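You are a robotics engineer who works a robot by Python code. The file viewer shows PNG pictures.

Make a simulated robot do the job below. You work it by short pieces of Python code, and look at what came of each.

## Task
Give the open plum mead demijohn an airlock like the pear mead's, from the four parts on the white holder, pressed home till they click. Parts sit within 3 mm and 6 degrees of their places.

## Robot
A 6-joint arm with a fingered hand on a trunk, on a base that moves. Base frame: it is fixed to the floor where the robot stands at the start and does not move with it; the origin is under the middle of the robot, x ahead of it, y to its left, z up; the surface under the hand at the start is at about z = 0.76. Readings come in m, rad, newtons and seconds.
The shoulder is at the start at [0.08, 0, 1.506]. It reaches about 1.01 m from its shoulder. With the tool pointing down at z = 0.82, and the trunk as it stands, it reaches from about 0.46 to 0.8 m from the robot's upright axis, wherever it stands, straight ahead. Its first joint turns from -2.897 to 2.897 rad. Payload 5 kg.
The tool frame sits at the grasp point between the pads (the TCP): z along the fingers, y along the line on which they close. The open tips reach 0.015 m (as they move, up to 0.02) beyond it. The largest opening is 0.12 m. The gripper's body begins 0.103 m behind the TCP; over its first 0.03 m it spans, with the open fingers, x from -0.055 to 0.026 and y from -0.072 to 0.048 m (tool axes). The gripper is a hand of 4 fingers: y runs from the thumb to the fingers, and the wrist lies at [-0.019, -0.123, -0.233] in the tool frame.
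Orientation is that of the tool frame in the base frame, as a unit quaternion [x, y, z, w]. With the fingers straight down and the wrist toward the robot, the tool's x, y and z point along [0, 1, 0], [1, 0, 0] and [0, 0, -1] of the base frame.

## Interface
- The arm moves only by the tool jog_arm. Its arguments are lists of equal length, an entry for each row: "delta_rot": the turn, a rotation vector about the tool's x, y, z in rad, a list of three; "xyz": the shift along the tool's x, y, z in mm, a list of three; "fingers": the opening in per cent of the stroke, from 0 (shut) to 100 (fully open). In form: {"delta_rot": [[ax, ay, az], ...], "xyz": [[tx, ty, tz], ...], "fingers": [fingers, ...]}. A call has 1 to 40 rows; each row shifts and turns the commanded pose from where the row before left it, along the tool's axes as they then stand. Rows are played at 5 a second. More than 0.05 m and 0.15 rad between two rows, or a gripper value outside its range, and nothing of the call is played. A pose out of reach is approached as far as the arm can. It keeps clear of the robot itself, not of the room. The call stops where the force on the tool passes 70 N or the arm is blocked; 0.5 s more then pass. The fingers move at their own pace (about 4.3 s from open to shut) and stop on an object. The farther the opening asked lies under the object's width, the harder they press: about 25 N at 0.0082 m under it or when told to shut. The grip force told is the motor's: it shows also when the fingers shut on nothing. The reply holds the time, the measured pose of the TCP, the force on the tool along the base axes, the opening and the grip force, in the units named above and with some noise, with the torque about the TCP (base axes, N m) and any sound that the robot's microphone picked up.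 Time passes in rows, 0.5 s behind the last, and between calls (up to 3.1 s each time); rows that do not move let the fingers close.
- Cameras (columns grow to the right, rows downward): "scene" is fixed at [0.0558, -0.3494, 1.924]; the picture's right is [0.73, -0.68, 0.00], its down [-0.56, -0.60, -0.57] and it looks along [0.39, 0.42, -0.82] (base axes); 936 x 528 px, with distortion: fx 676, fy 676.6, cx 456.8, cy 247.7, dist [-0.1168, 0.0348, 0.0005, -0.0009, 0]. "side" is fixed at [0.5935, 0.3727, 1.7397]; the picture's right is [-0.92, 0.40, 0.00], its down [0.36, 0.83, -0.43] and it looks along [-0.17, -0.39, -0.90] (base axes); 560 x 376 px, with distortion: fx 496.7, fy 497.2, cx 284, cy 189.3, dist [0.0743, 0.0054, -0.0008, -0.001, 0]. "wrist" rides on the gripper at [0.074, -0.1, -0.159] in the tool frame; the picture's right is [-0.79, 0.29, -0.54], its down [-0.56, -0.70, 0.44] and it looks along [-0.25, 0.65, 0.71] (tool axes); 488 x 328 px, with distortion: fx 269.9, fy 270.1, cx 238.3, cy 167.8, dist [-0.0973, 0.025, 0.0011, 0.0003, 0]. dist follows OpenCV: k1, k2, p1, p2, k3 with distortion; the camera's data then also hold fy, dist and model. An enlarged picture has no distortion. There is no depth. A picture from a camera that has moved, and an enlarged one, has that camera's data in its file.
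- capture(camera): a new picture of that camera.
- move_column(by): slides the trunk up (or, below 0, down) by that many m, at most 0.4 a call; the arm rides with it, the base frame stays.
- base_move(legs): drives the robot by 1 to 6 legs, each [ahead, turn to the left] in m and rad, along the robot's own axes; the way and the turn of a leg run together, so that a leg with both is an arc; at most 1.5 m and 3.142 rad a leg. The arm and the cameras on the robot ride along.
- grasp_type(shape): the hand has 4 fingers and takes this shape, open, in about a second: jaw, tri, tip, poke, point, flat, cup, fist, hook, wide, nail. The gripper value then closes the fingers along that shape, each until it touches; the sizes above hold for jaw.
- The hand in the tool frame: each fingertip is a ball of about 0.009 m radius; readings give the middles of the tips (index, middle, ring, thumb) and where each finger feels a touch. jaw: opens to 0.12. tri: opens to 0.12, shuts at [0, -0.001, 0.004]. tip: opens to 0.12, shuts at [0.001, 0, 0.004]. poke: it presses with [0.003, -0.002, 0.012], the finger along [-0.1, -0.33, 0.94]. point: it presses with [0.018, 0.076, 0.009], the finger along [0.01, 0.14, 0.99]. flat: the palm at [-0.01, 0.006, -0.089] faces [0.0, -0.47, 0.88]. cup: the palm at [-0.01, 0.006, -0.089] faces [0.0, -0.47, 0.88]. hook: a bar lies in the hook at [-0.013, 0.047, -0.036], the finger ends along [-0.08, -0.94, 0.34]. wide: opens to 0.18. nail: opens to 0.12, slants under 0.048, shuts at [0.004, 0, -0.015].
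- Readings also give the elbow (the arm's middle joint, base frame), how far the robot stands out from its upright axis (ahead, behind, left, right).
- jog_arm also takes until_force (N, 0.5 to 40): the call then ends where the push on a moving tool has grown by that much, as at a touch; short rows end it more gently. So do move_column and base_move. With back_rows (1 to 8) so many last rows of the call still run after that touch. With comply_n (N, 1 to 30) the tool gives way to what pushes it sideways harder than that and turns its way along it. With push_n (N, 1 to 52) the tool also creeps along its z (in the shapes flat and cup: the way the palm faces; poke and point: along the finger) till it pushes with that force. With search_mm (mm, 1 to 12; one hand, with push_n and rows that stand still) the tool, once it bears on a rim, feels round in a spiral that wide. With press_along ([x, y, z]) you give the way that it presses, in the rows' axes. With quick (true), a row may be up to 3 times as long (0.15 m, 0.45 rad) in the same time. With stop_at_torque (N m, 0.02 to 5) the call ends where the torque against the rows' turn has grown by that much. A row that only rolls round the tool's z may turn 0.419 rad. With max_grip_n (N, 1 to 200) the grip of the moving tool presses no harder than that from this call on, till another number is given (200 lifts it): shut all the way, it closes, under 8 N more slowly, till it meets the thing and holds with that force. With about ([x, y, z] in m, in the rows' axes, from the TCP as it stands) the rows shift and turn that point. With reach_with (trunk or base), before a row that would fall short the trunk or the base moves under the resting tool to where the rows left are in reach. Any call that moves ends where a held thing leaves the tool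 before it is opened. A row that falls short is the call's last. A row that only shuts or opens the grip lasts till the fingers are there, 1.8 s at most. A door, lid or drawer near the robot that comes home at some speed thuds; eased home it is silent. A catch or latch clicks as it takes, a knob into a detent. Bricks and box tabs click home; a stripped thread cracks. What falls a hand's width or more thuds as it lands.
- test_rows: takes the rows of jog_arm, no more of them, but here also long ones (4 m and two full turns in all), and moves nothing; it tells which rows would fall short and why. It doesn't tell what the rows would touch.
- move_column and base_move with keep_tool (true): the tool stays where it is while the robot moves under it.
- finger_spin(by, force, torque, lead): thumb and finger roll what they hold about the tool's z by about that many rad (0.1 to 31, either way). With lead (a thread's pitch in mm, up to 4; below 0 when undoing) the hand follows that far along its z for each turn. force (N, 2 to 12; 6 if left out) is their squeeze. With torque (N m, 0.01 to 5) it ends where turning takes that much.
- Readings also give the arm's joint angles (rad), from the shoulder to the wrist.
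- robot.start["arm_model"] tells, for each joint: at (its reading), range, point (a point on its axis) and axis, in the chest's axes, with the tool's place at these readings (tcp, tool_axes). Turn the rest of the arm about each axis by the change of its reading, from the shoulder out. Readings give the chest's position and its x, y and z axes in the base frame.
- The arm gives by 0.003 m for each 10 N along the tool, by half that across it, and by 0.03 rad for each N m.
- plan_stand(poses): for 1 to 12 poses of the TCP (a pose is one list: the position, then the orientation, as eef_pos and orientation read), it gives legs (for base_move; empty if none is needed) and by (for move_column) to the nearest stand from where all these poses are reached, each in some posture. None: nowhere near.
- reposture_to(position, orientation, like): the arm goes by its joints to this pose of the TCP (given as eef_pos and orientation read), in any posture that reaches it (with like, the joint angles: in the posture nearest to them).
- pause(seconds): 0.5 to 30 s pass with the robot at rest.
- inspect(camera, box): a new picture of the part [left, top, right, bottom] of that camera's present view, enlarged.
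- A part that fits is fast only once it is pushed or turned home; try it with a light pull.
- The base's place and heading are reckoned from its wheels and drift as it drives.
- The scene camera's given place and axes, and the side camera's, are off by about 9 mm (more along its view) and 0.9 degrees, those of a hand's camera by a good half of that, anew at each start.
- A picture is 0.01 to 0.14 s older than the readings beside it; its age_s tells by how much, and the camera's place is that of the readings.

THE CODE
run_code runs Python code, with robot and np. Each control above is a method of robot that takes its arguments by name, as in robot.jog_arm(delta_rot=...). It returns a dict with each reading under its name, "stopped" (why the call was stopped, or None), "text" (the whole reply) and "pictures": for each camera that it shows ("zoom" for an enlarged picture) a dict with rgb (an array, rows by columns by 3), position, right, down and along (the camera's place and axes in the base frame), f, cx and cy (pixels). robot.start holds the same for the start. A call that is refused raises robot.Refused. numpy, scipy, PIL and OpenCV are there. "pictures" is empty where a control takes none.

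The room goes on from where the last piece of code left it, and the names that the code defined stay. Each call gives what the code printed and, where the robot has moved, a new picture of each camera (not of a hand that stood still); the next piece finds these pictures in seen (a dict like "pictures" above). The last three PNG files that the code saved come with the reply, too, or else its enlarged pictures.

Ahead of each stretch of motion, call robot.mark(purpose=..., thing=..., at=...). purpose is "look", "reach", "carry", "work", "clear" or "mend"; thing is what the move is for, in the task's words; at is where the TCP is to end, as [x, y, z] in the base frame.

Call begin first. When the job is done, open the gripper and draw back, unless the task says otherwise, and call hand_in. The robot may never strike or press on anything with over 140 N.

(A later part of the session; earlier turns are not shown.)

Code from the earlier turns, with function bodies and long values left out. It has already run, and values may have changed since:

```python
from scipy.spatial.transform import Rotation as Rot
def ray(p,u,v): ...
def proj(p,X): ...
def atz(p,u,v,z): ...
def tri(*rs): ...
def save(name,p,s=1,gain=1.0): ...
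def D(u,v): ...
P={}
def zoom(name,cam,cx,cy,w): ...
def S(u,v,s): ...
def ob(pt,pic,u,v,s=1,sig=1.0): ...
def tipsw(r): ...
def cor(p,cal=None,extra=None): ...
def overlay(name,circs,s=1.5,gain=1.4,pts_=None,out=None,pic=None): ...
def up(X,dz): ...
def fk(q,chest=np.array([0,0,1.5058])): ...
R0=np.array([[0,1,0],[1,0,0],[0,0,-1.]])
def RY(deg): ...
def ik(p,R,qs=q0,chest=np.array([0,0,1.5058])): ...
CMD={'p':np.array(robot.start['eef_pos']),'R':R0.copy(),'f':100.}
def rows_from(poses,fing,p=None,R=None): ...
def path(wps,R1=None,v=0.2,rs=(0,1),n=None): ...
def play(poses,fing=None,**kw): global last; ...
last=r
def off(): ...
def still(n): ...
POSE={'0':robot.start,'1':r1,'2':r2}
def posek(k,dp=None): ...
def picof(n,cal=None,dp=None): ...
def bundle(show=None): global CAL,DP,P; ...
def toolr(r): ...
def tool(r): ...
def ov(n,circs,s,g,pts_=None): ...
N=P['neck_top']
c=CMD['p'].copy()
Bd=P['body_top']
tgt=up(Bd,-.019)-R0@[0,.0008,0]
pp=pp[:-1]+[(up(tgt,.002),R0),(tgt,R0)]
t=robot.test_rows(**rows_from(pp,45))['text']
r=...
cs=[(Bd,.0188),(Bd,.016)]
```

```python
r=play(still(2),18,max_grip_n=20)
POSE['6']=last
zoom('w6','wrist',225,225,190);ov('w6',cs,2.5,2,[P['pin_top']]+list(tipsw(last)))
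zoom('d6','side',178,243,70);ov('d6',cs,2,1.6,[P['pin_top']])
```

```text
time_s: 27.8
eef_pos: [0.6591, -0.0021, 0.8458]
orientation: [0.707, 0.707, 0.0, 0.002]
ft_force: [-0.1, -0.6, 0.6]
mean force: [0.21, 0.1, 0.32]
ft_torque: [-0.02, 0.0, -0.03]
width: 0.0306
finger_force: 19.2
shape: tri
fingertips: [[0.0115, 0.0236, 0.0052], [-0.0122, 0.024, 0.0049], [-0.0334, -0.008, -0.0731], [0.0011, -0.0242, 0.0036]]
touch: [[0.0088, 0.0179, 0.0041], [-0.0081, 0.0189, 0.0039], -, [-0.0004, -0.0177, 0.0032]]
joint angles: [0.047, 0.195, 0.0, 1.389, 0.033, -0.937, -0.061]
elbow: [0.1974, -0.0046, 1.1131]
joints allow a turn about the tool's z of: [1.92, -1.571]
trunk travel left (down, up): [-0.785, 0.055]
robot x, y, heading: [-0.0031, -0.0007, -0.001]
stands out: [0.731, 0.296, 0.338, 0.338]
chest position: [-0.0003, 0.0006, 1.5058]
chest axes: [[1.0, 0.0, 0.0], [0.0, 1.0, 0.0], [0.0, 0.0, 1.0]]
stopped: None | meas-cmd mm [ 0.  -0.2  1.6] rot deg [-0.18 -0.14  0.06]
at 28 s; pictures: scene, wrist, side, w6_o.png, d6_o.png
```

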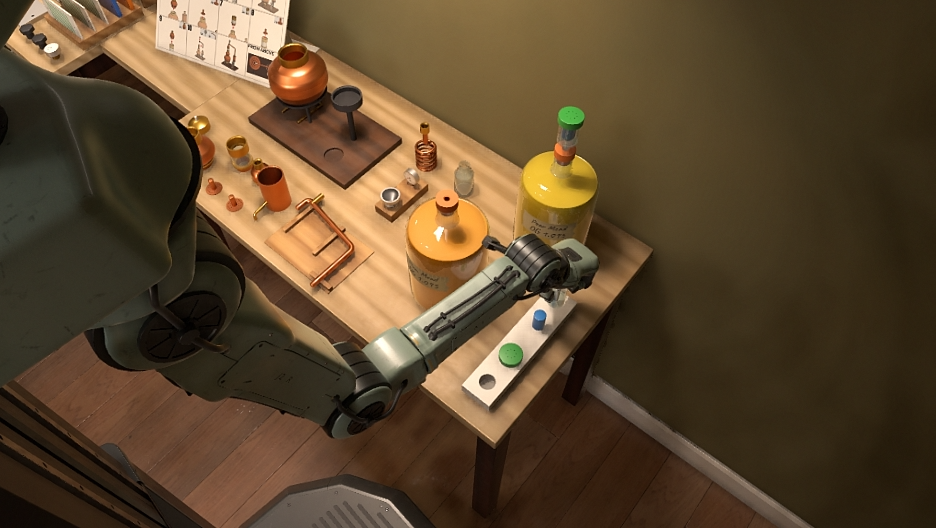

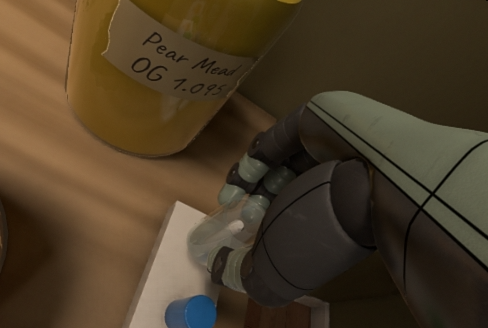

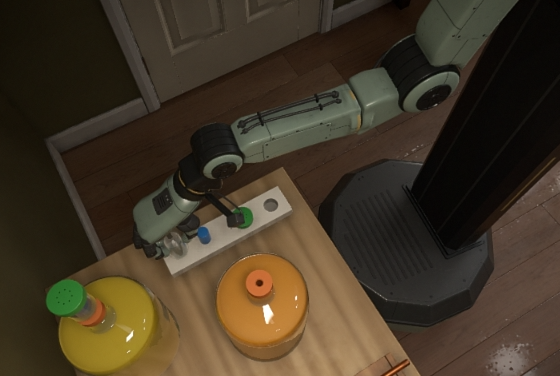

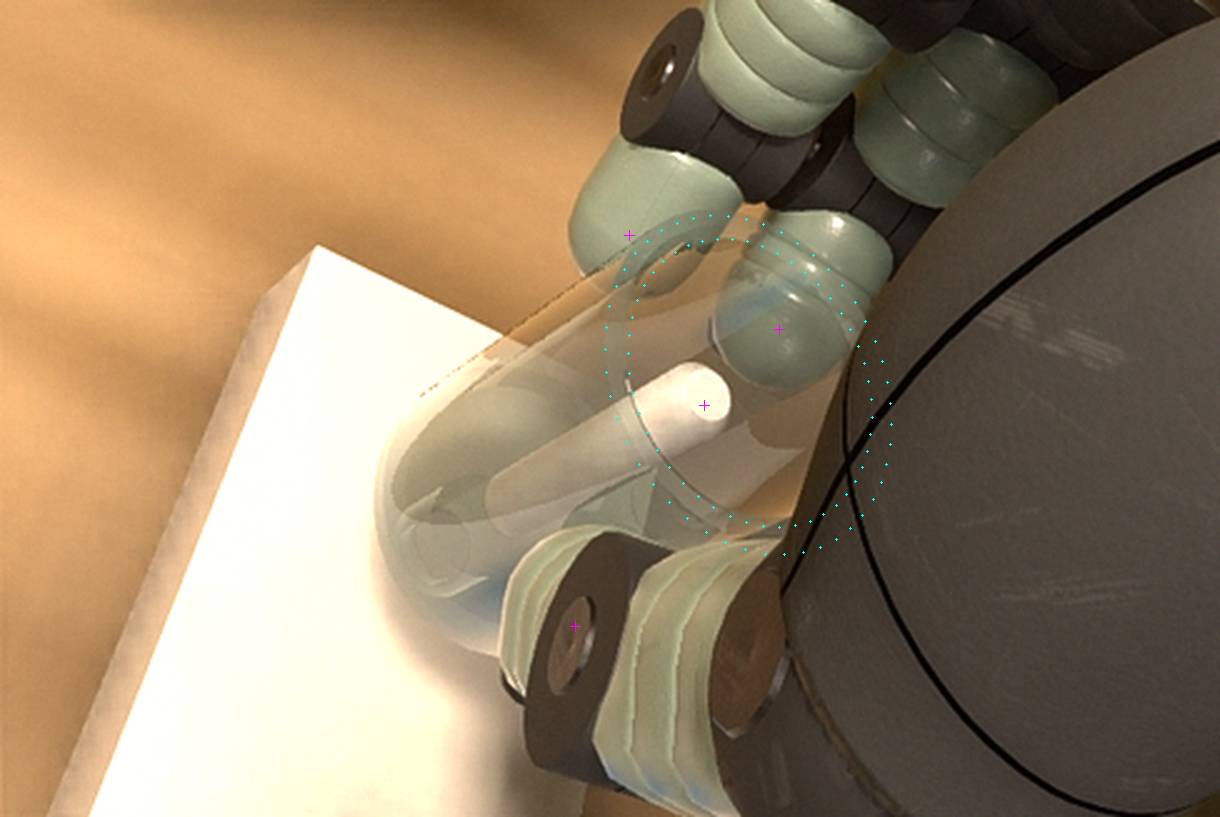

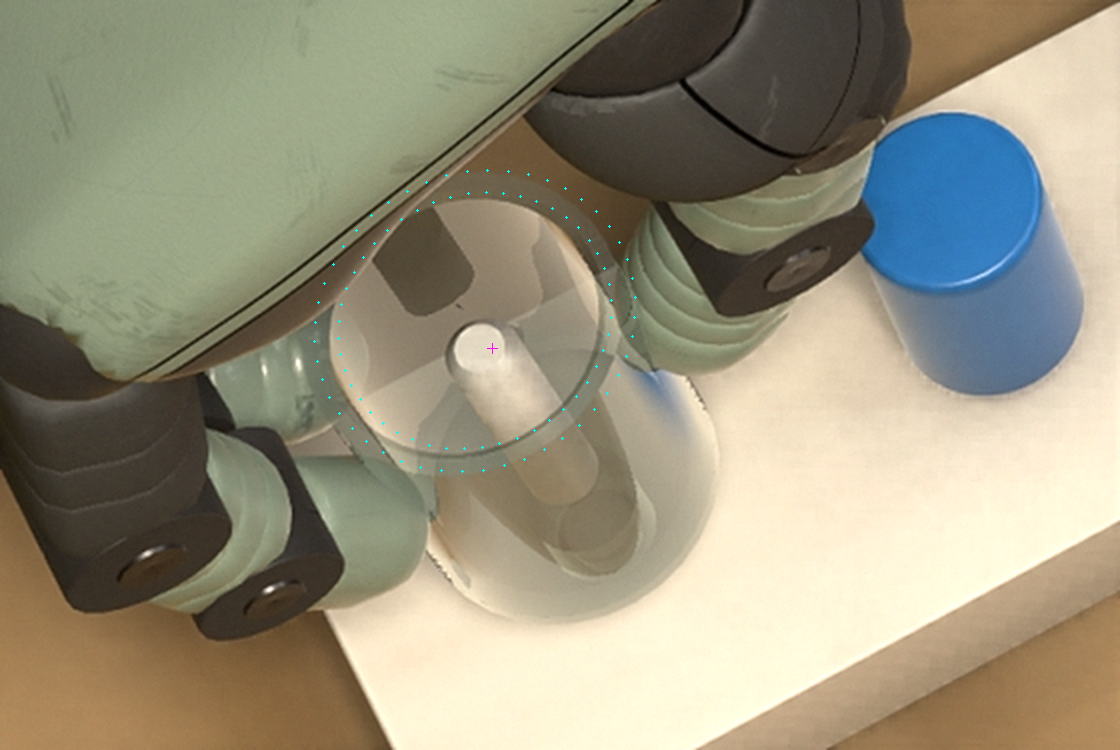

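```python
BT=up(N,.016)
Rb=Rot.from_rotvec(np.radians([-.1,-.9,0])).as_matrix()@R0
tgt=up(BT,.061+.031)-[.002,-.0004,0.001]
robot.mark(purpose='carry',thing='clear airlock body to the bung',at=up(BT,.061).round(4).tolist())
def lifted(wps,R1,v=.18,zs=(.003,.009,.018,.030),rs=(.05,.8)):
    c=CMD['p'].copy(); pp=[(up(c,z),CMD['R']) for z in zs]; CMD['p']=up(c,zs[-1])
    p2=path(wps,R1,v=v,rs=rs); CMD['p']=c
    return pp+p2[1:]
c=CMD['p'].copy()
pp=lifted([up(c,.08),[.645,.015,1.04],[.595,.11,1.135],tgt+[.006,-.01,.006],tgt],Rb)
print(np.array([a for a,_ in pp]).round(3))
t=robot.test_rows(**rows_from(pp,18))['text'];print(t)
if t.startswith('every'): r=play(pp,18)
POSE['7']=last; a,R=tool(last); print(a)
ax=np.r_[BT[:2],a[2]]
cs=[(up(ax,.017),.0188),(up(ax,-.043),.0188),(up(ax,-.061),.007),(up(ax,-.081),.004)]
zoom('s7','scene',448,178,150);ov('s7',cs,1.5,1.6,[up(ax,.008)])
zoom('d7','side',259,275,70);ov('d7',cs,2,1.5,[up(ax,.008)])
zoom('w7','wrist',205,240,150);ov('w7',cs,2.5,1.6,[up(ax,.008)])
```

```text
[[ 0.66  -0.002  0.848]
 [ 0.66  -0.002  0.854]
 [ 0.66  -0.002  0.863]
 [ 0.66  -0.002  0.875]
 [ 0.66  -0.002  0.898]
 [ 0.66  -0.002  0.926]
 [ 0.658 -0.     0.96 ]
 [ 0.654  0.004  0.993]
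 [ 0.648  0.011  1.026]
 [ 0.641  0.022  1.057]
 [ 0.631  0.039  1.085]
 [ 0.621  0.06   1.109]
 [ 0.608  0.085  1.128]
 [ 0.593  0.114  1.135]
 [ 0.576  0.144  1.135]
 [ 0.561  0.168  1.134]
 [ 0.553  0.182  1.13 ]
 [ 0.551  0.186  1.127]]
every row is in reach
fingertips at the last pose, as now bent (base frame): [[0.575, 0.197, 1.122], [0.575, 0.174, 1.124], [0.542, 0.153, 1.2], [0.527, 0.186, 1.124]]
time_s: 31.9
eef_pos: [0.5513, 0.1869, 1.1266]
orientation: [0.707, 0.707, 0.003, 0.007]
ft_force: [-0.4, 0.7, 0.2]
ft_torque: [0.03, 0.0, -0.01]
width: 0.0297
finger_force: 20.1
shape: tri
fingertips: [[0.0109, 0.022, 0.0038], [-0.0122, 0.024, 0.0049], [-0.0334, -0.0054, -0.0776], [0.0011, -0.0242, 0.0036]]
touch: [[0.0076, 0.0183, 0.0036], [-0.0091, 0.0177, 0.004], -, [0.0003, -0.0166, 0.0029]]
joint angles: [-0.456, 0.248, 0.0, 2.203, -0.288, -1.833, 0.291]
elbow: [0.2038, 0.0613, 1.1214]
joints allow a turn about the tool's z of: [0.524, -1.396]
trunk travel left (down, up): [-0.785, 0.055]
robot x, y, heading: [-0.0031, -0.0007, -0.001]
stands out: [0.621, 0.296, 0.338, 0.338]
chest position: [-0.0002, 0.0006, 1.5058]
chest axes: [[1.0, 0.0, -0.0001], [0.0, 1.0, 0.0], [0.0001, 0.0, 1.0]]
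stopped: None | meas-cmd mm [ 0.3  1.5 -0.3] rot deg [-0.2   0.08 -0.03]
[0.55081821 0.18736226 1.12673315]
at 32 s; pictures: scene, wrist, side, s7_o.png, d7_o.png, w7_o.png
```

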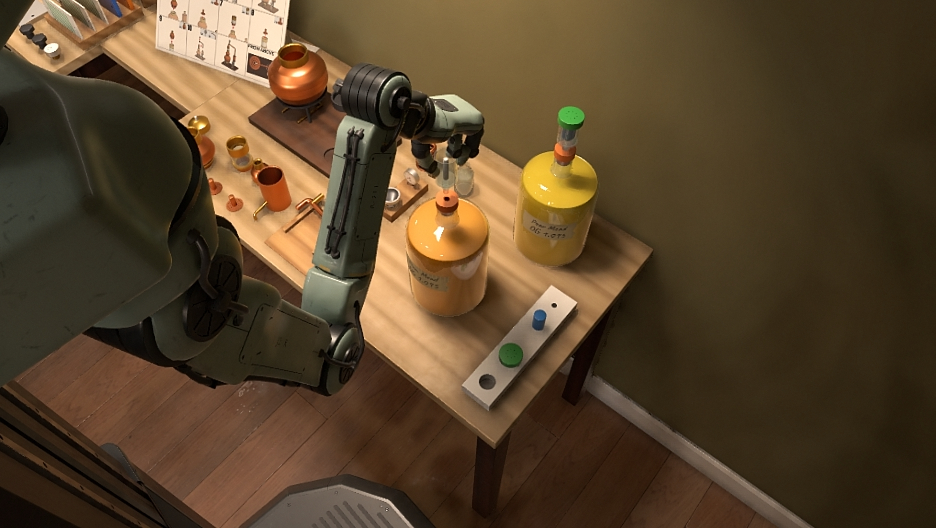

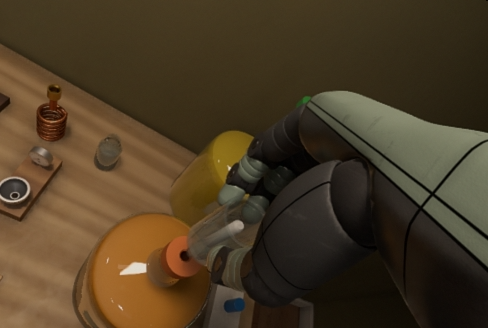

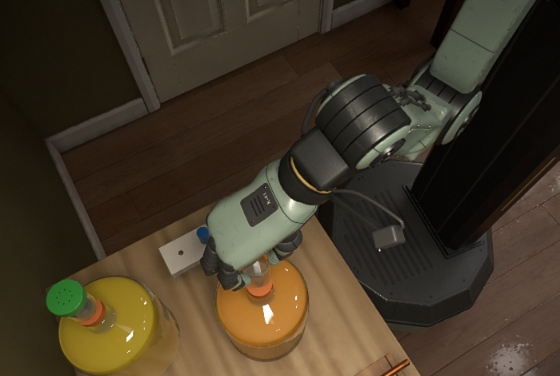

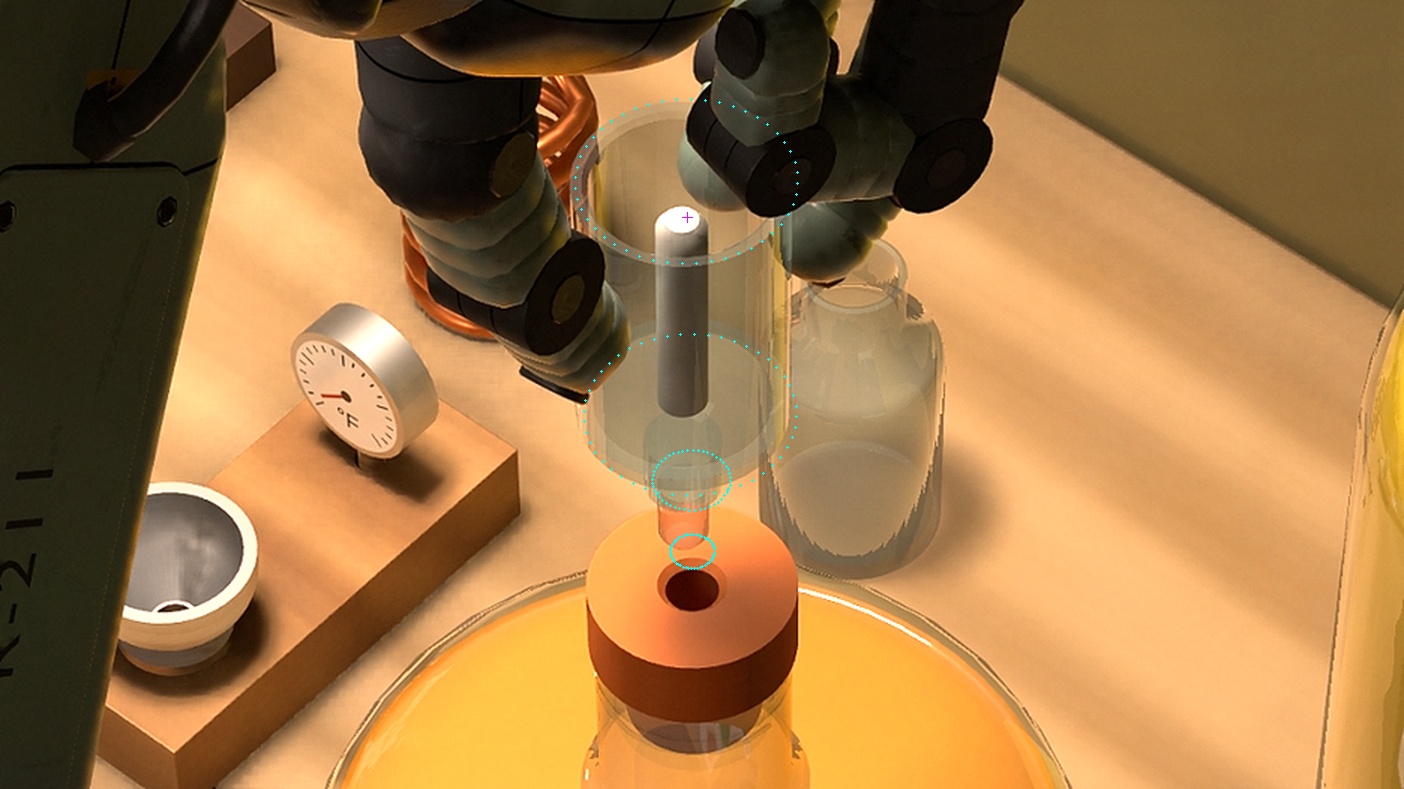

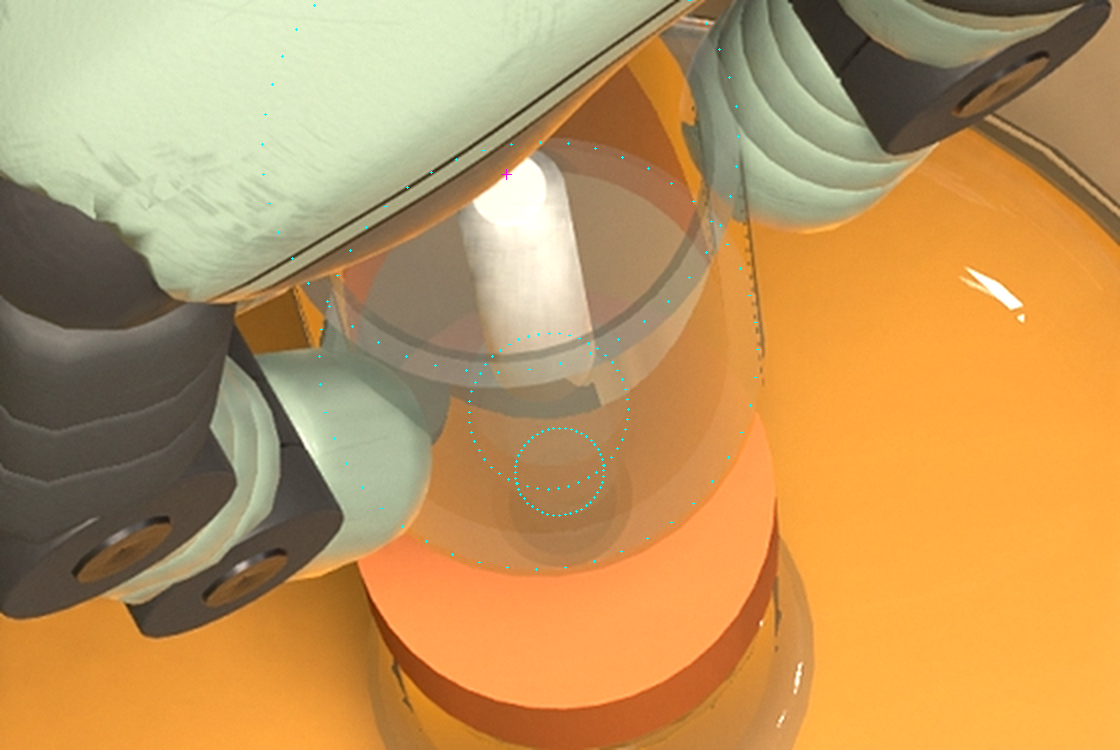

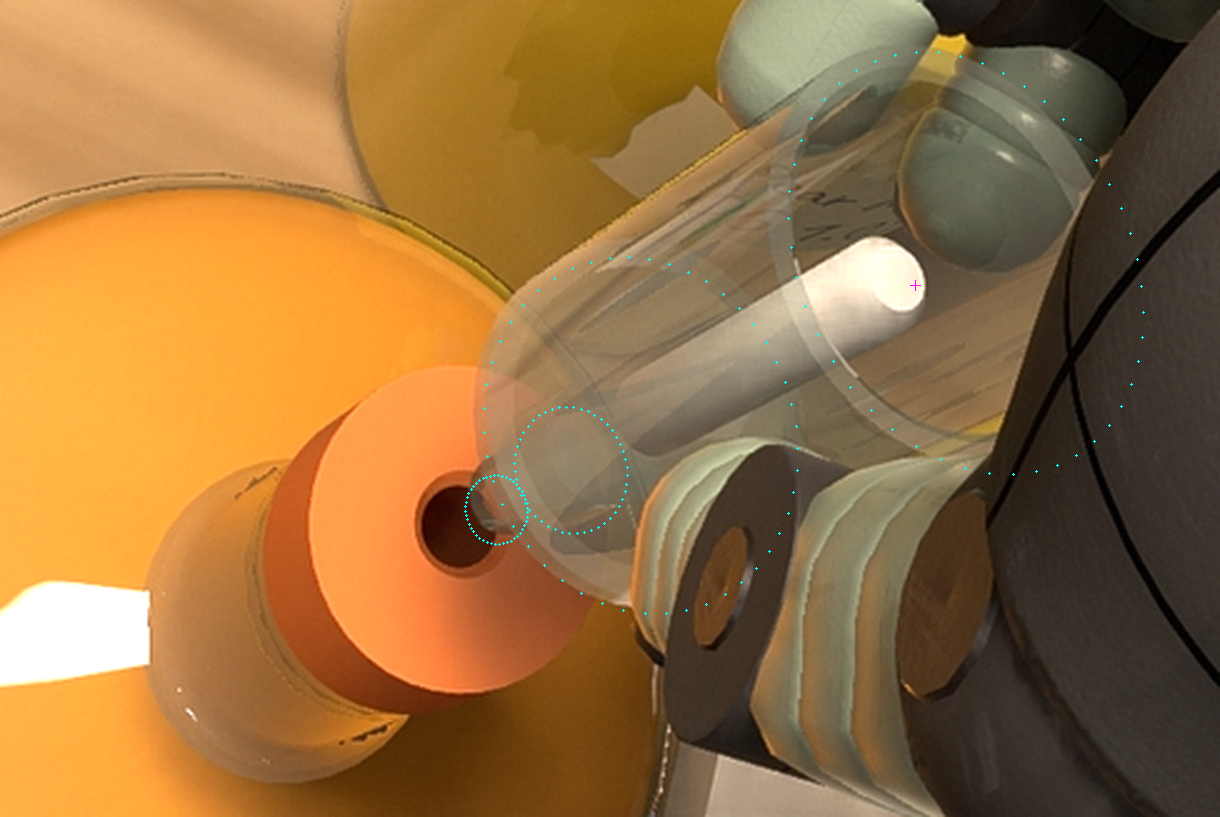

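```python
zoom('w7_b','wrist',190,252,70);ov('w7_b',[(BT,.0063)],2,1.6)
zoom('s7_b','scene',447,192,60);ov('s7_b',[(BT,.0063)],1,1.5)
```

```text
at 32 s; pictures: w7_b_o.png, s7_b_o.png
```

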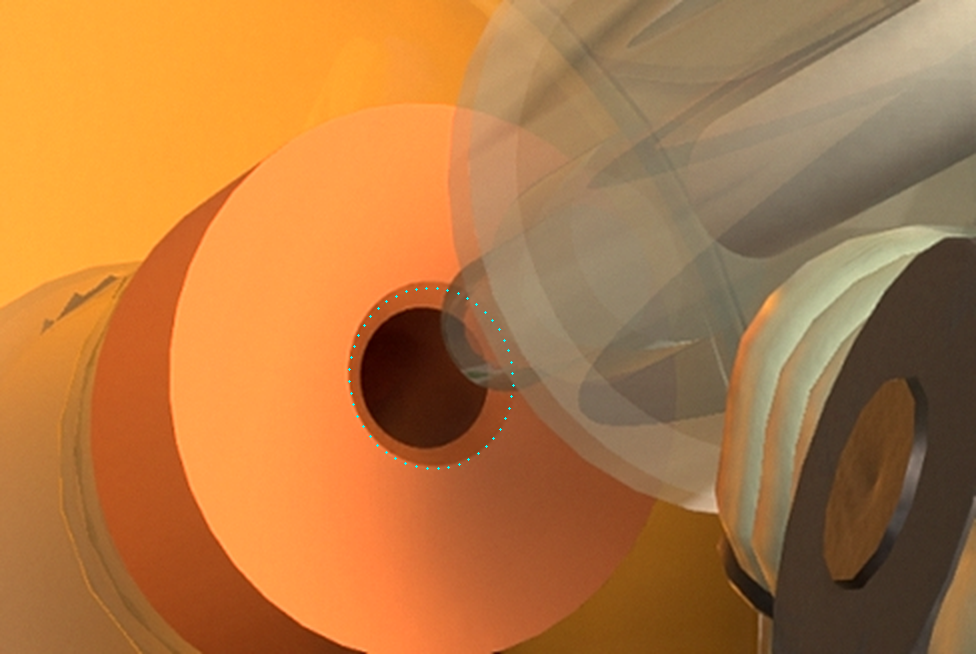

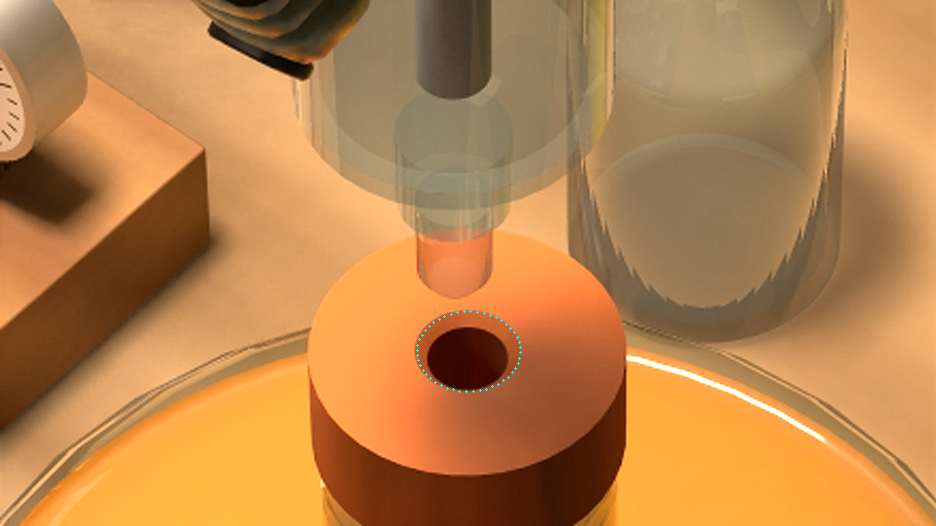

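```python
def T(*obs): return tri(*[ray(picof(n),*S(u,v,s)) for n,u,v,s in obs])
tip,e=T(('s7_b',455,278,1),('w7_b',485,332,2));hole,e2=T(('s7_b',467.5,350.5,1),('w7_b',430,372.5,2))
pin,e3=T(('s7',682,219,1.5),('w7',898,282,2.5),('d7',509,186,2))
print(tip,e,hole,e2,BT,pin,e3,(tip-hole)*1e3,(pin-tip)*1e3)
```

```text
[0.55199605 0.18718255 1.04893232] [np.float64(4.5145272307059025e-05), np.float64(4.51452723072302e-05)] [0.55270403 0.18577987 1.03590428] [np.float64(7.719342498251151e-05), np.float64(7.719342498263298e-05)] [0.55252513 0.1854877  1.03608261] [0.55251907 0.18645862 1.13352284] [np.float64(0.000224423680087818), np.float64(0.00024561106795627355), np.float64(0.00037344411939950885)] [-0.70798651  1.40267636 13.02804583] [ 0.52302406 -0.72392623 84.59051819]
at 32 s; pictures: none, as the robot has not moved
```

```python
c=CMD['p'].copy(); d=np.array([.0006,-.0015,0])
tgt=c+d+[0,0,-.0325]
robot.mark(purpose='carry',thing='clear airlock body into the bung',at=up(tgt,.002).round(4).tolist())
r=play(path([c+d+[0,0,-.007],tgt],v=.018),18,until_force=5)
print(tool(r)[0])
POSE['8']=last
cs=[(up(BT,.078),.0188),(BT,.007)]
zoom('s8','scene',448,182,130);ov('s8',cs,1.5,1.6,[up(BT,.069)])
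```

```text
time_s: 35.1
eef_pos: [0.5513, 0.1859, 1.0982]
orientation: [0.707, 0.707, 0.003, 0.007]
ft_force: [0.4, 2.7, 0.0]
ft_torque: [-0.01, 0.0, 0.02]
width: 0.0297
finger_force: 20.1
shape: tri
fingertips: [[0.0109, 0.022, 0.0038], [-0.012, 0.0236, 0.0042], [-0.0334, -0.0054, -0.0776], [-0.0006, -0.0238, 0.0037]]
touch: [[0.0078, 0.0178, 0.0042], [-0.0087, 0.0178, 0.0044], -, [-0.0009, -0.0172, 0.0019]]
joint angles: [-0.45, 0.197, 0.0, 2.168, -0.278, -1.749, 0.312]
elbow: [0.1873, 0.0496, 1.1128]
joints allow a turn about the tool's z of: [0.698, -1.571]
trunk travel left (down, up): [-0.785, 0.055]
robot x, y, heading: [-0.0031, -0.0007, -0.001]
stands out: [0.621, 0.296, 0.338, 0.338]
chest position: [-0.0005, 0.0011, 1.5057]
chest axes: [[1.0, 0.0001, 0.0001], [-0.0001, 1.0, -0.0004], [-0.0001, 0.0004, 1.0]]
heard: snap, pop
stopped in row 13: the force on the tool changed by as much as was asked; the commanded pose now lies on the row's line, as far along as the tool got
stopped: stopped in row 13: the force on the tool changed by as much as was asked; the commanded pose now lies on the row's line, as far along as the tool got | meas-cmd mm [0.  1.6 3.6] rot deg [-0.19  0.07 -0.01]
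[0.5511573  0.18595465 1.0981912 ]
at 35 s; pictures: scene, wrist, side, s8_o.png
```

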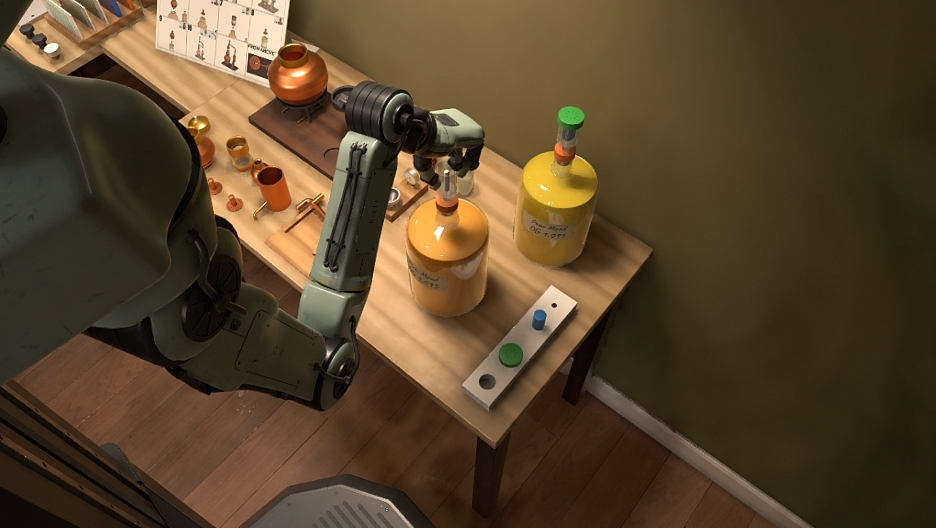

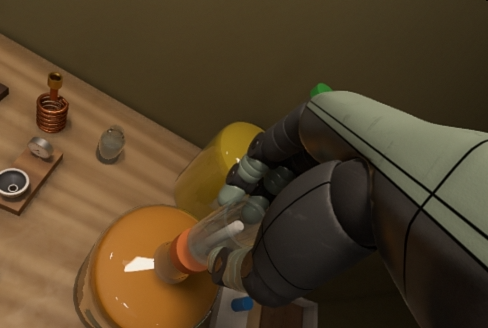

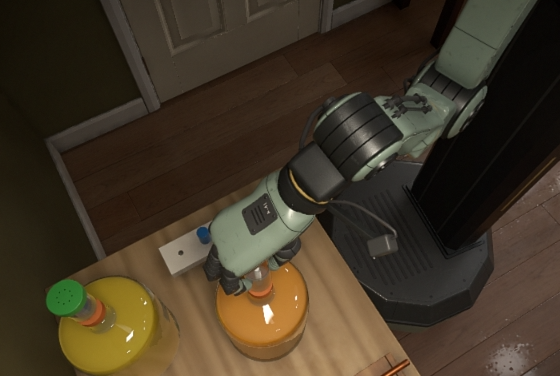

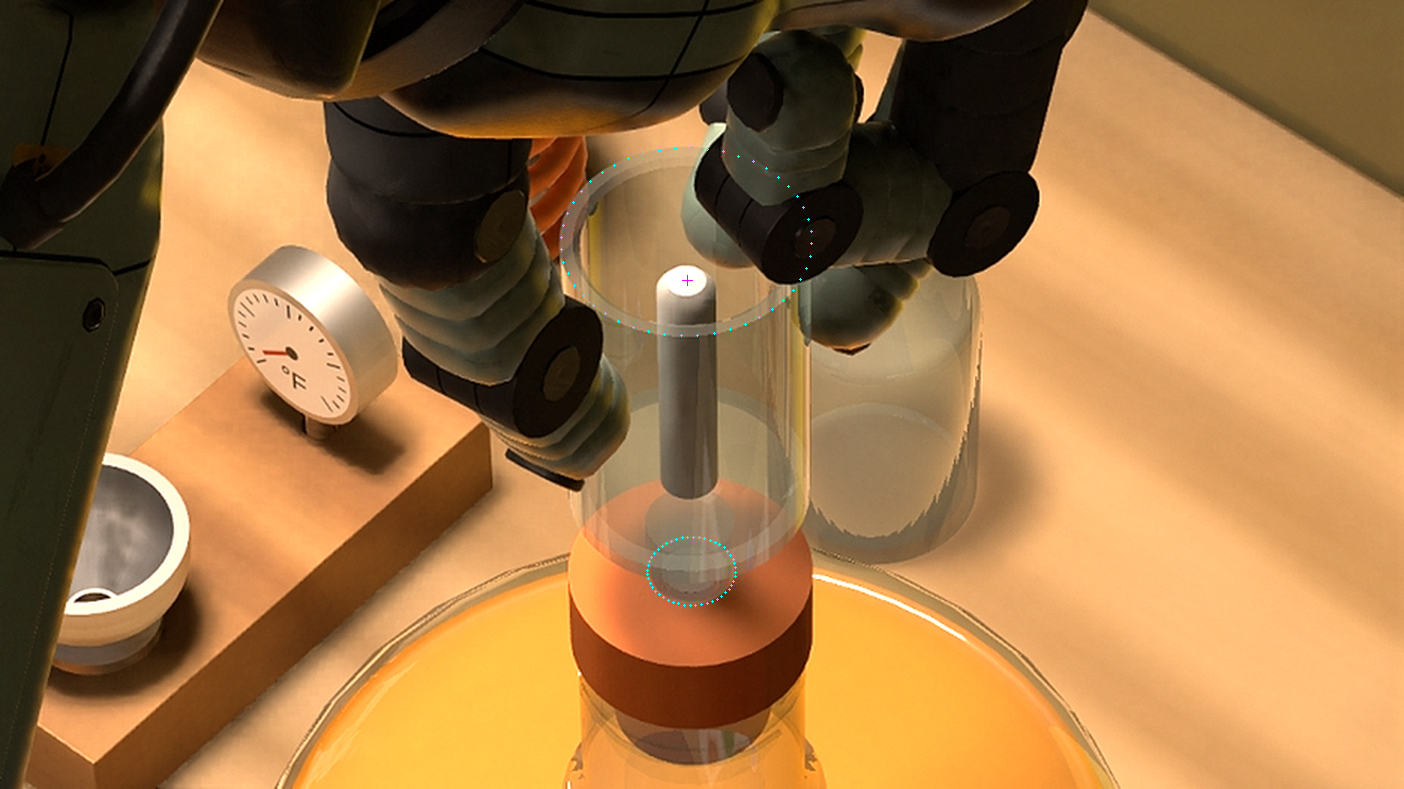

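```python
robot.mark(purpose='work',thing='press the clear airlock body home',at=up(CMD['p'],-.002).round(4).tolist())
c=CMD['p']+[0,.001,0]
r=play([(c,CMD['R'])]*8,18,push_n=14)
print(tool(r)[0])
zoom('s8','scene',448,182,130);ov('s8',cs+[(BT,.0195)],1.5,1.6,[up(BT,.069)])
```

```text
time_s: 36.9
eef_pos: [0.551, 0.1861, 1.0962]
orientation: [0.707, 0.707, 0.008, 0.008]
ft_force: [0.9, 2.5, 13.7]
mean force: [1.74, 1.99, 12.76]
ft_torque: [-0.01, -0.04, 0.03]
width: 0.0304
finger_force: 19.8
shape: tri
fingertips: [[0.0109, 0.022, 0.0038], [-0.012, 0.0236, 0.0042], [-0.0334, -0.0054, -0.0776], [-0.0006, -0.0238, 0.0037]]
touch: [[0.0074, 0.0182, 0.0036], [-0.0086, 0.018, 0.0042], -, [-0.0007, -0.0172, 0.0032]]
joint angles: [-0.452, 0.19, 0.0, 2.168, -0.279, -1.737, 0.318]
elbow: [0.1836, 0.0485, 1.1139]
joints allow a turn about the tool's z of: [0.698, -1.571]
trunk travel left (down, up): [-0.785, 0.055]
robot x, y, heading: [-0.0031, -0.0007, -0.001]
stands out: [0.621, 0.296, 0.338, 0.338]
chest position: [-0.0009, -0.0004, 1.5065]
chest axes: [[1.0, 0.0, 0.0009], [0.0, 1.0, 0.0001], [-0.0009, -0.0001, 1.0]]
heard: snap
stopped: None | meas-cmd mm [-0.2 -1.5 -1. ] rot deg [ 0.07 -0.35 -0.04]
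[0.55090782 0.18550223 1.09723994]
at 37 s; pictures: scene, wrist, side, s8_o.png
```

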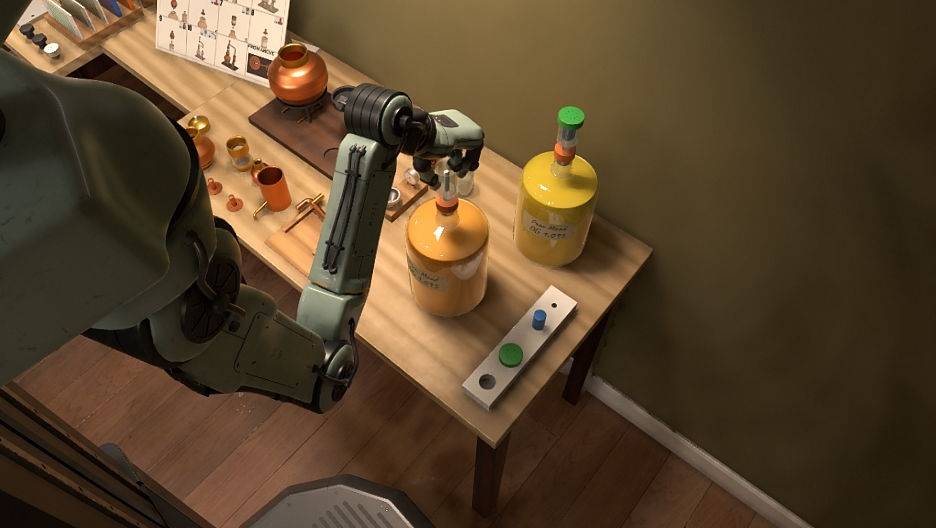

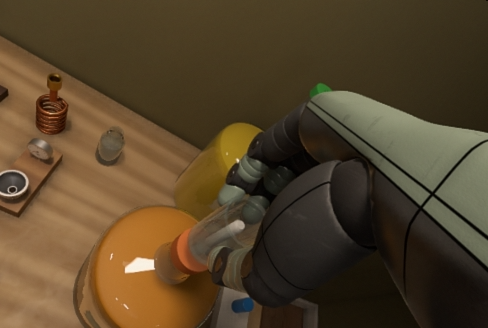

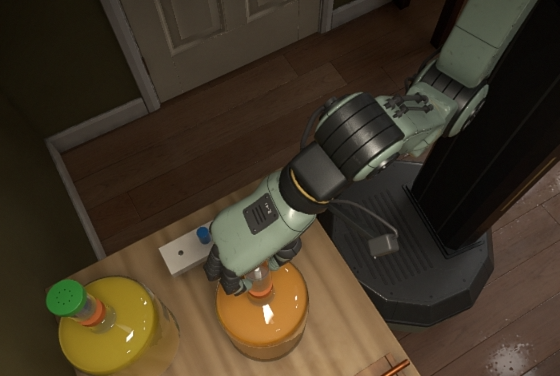

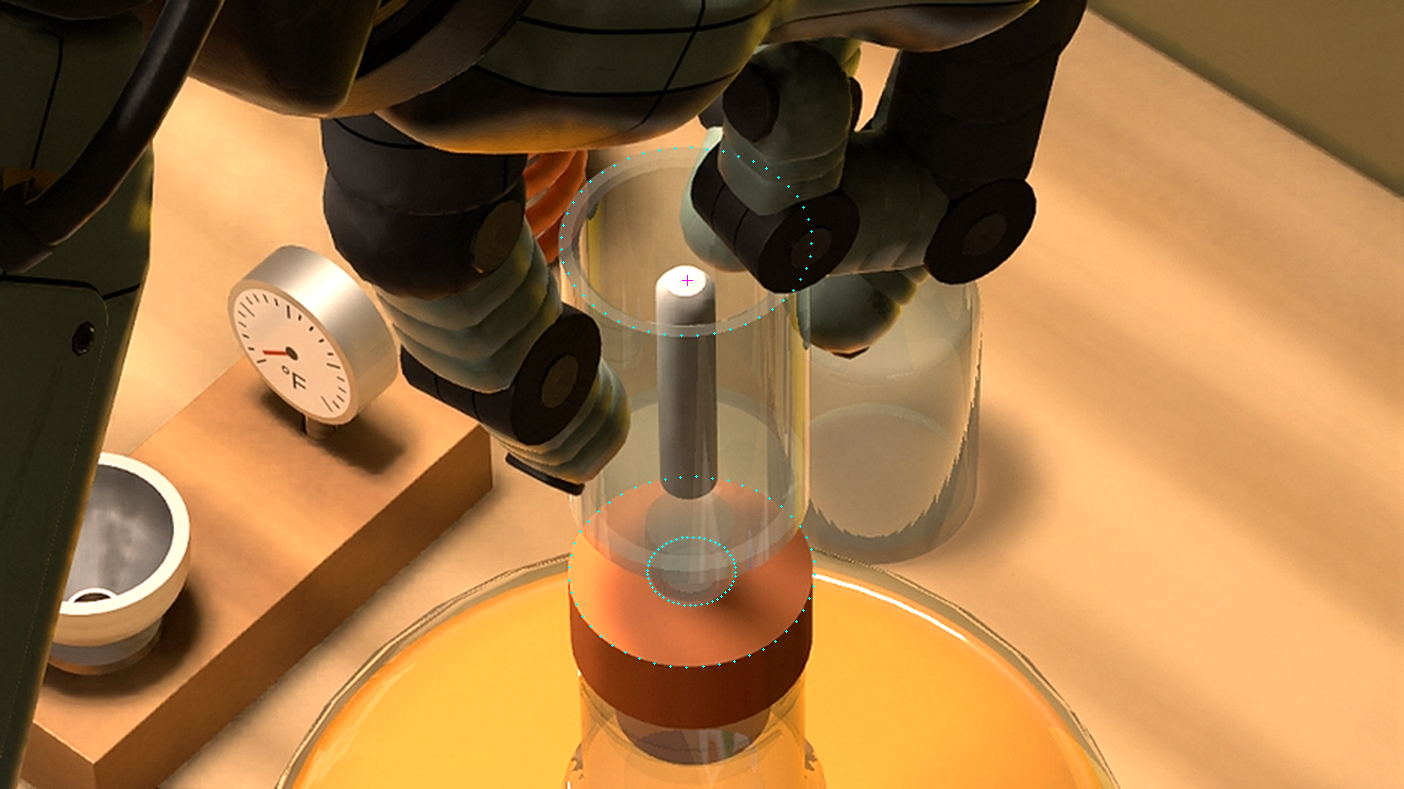

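```python
def brief(r): print(r['time_s'],'pos',tool(r)[0].round(4),'F',r['ft_force'],'mean',r.get('mean force'),'T',r['ft_torque'],'w',r['width'],'heard',r.get('heard'),'stop',r['stopped'])
import io,contextlib
def qplay(*a,**k):
    with contextlib.redirect_stdout(io.StringIO()): r=play(*a,**k)
    brief(r); return r
def step(d,n=3,hold=3,**k):
    c=CMD['p'].copy(); d=np.array(d)*1e-3
    return qplay([(c+d*(i+1)/n,CMD['R']) for i in range(n)]+[(c+d,CMD['R'])]*hold,**k)
robot.mark(purpose='work',thing='light pull on the clear airlock body',at=up(CMD['p'],.001).round(4).tolist())
r=step([.8,.9,7.5],4,3)
```

```text
38.3 pos [0.5515 0.1861 1.0978] F [0.2, 0.9, 2.2] mean [0.63, 0.51, 3.01] T [0.0, 0.0, 0.01] w 0.0303 heard None stop None
at 38 s; pictures: scene, wrist, side
```

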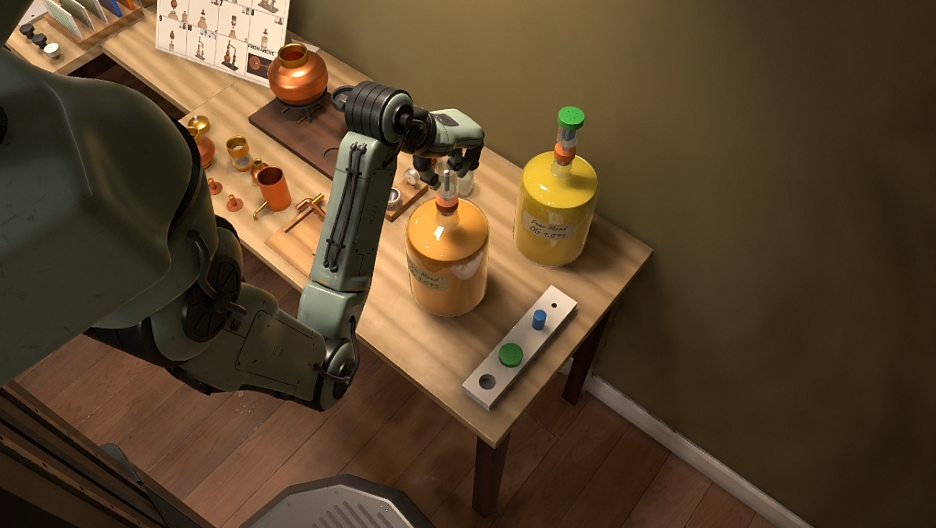

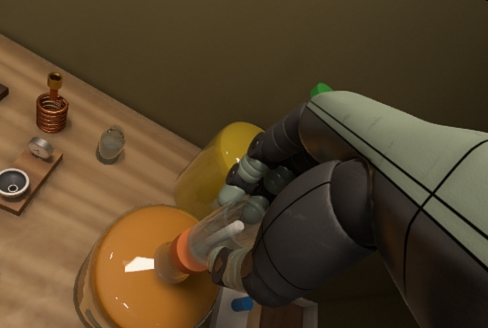

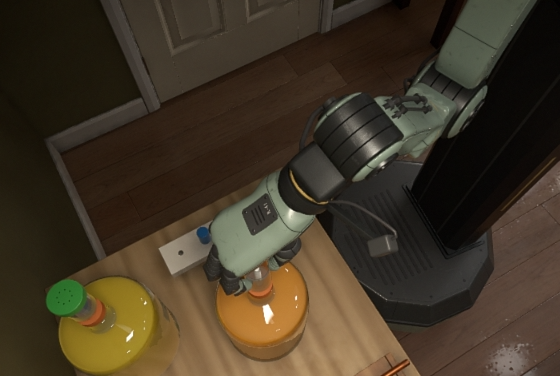

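```python
print(last['text'][-200:])
r=step([.7,.6,3.2],3,3); print(r['text'][-200:])
zoom('s8','scene',448,182,130);ov('s8',cs+[(BT,.0195)],1,1.6,[up(BT,.069)])
```

```text
, y, heading: [-0.0031, -0.0007, -0.001]
stands out: [0.621, 0.296, 0.338, 0.338]
chest position: [0.0005, 0.0002, 1.5058]
chest axes: [[1.0, -0.0001, 0.0001], [0.0001, 1.0, 0.0], [-0.0001, 0.0, 1.0]]
39.6 pos [0.5529 0.1872 1.1017] F [0.4, 0.5, -1.0] mean [-0.2, -0.07, -1.13] T [-0.05, 0.0, -0.01] w 0.0299 heard pop stop None
 heading: [-0.0031, -0.0007, -0.001]
stands out: [0.622, 0.296, 0.338, 0.338]
chest position: [0.0008, 0.0001, 1.5058]
chest axes: [[1.0, 0.0, -0.0001], [0.0, 1.0, 0.0], [0.0001, 0.0, 1.0]]
heard: pop
at 40 s; pictures: scene, wrist, side, s8_o.png
```

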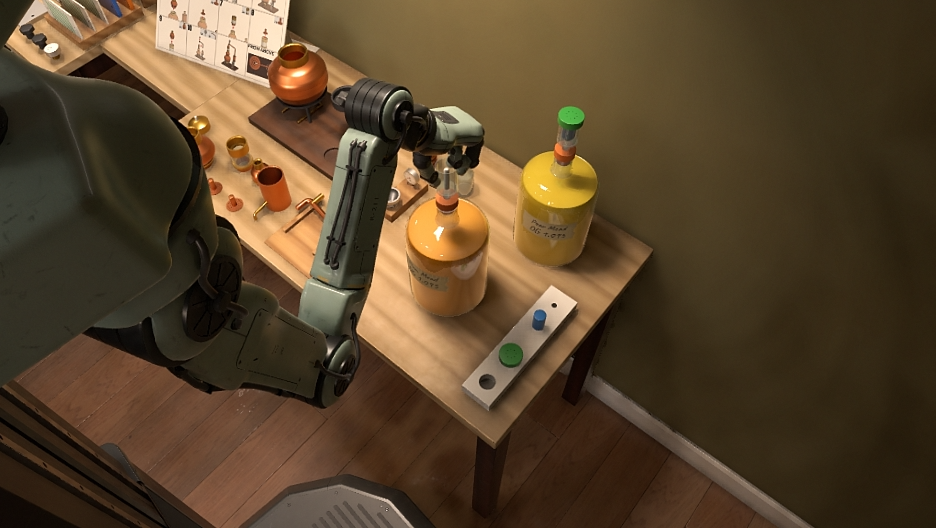

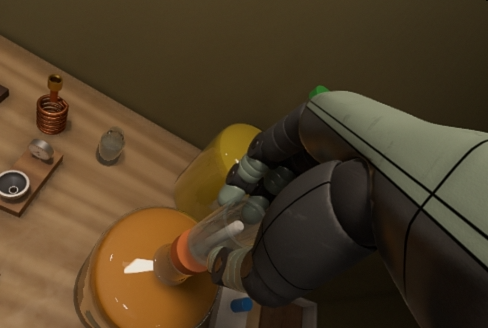

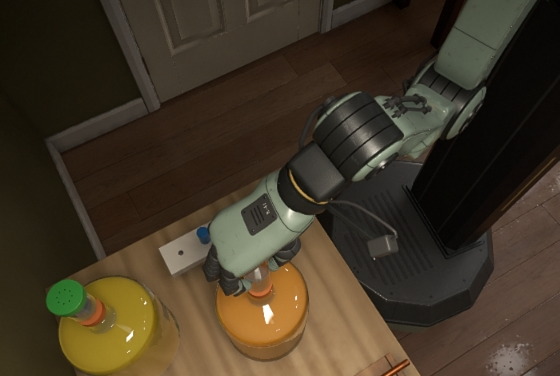

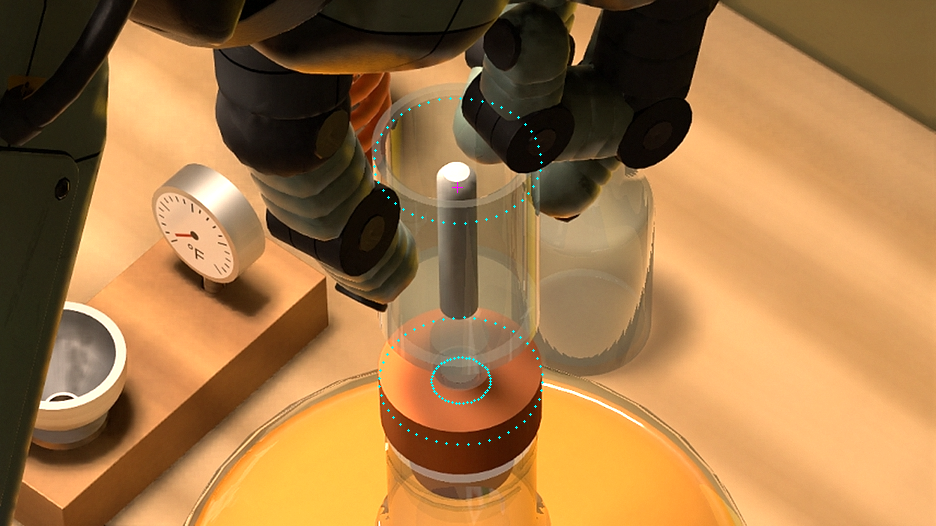

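```python
POSE['9']=last
cs9=[(up(BT,.0815),.0188),(up(BT,.0035),.0195),(up(N,.0035),.0195),(N,.018)]
zoom('s9','scene',448,188,100);ov('s9',cs9,1.5,1.6,[up(BT,.0725)])
zoom('d9','side',259,277,70);ov('d9',cs9,2,1.3,[up(BT,.0725)])
zoom('w9','wrist',205,240,150);ov('w9',cs9,2.5,1.4,[up(BT,.0725)])
```

```text
at 40 s; pictures: s9_o.png, d9_o.png, w9_o.png
```

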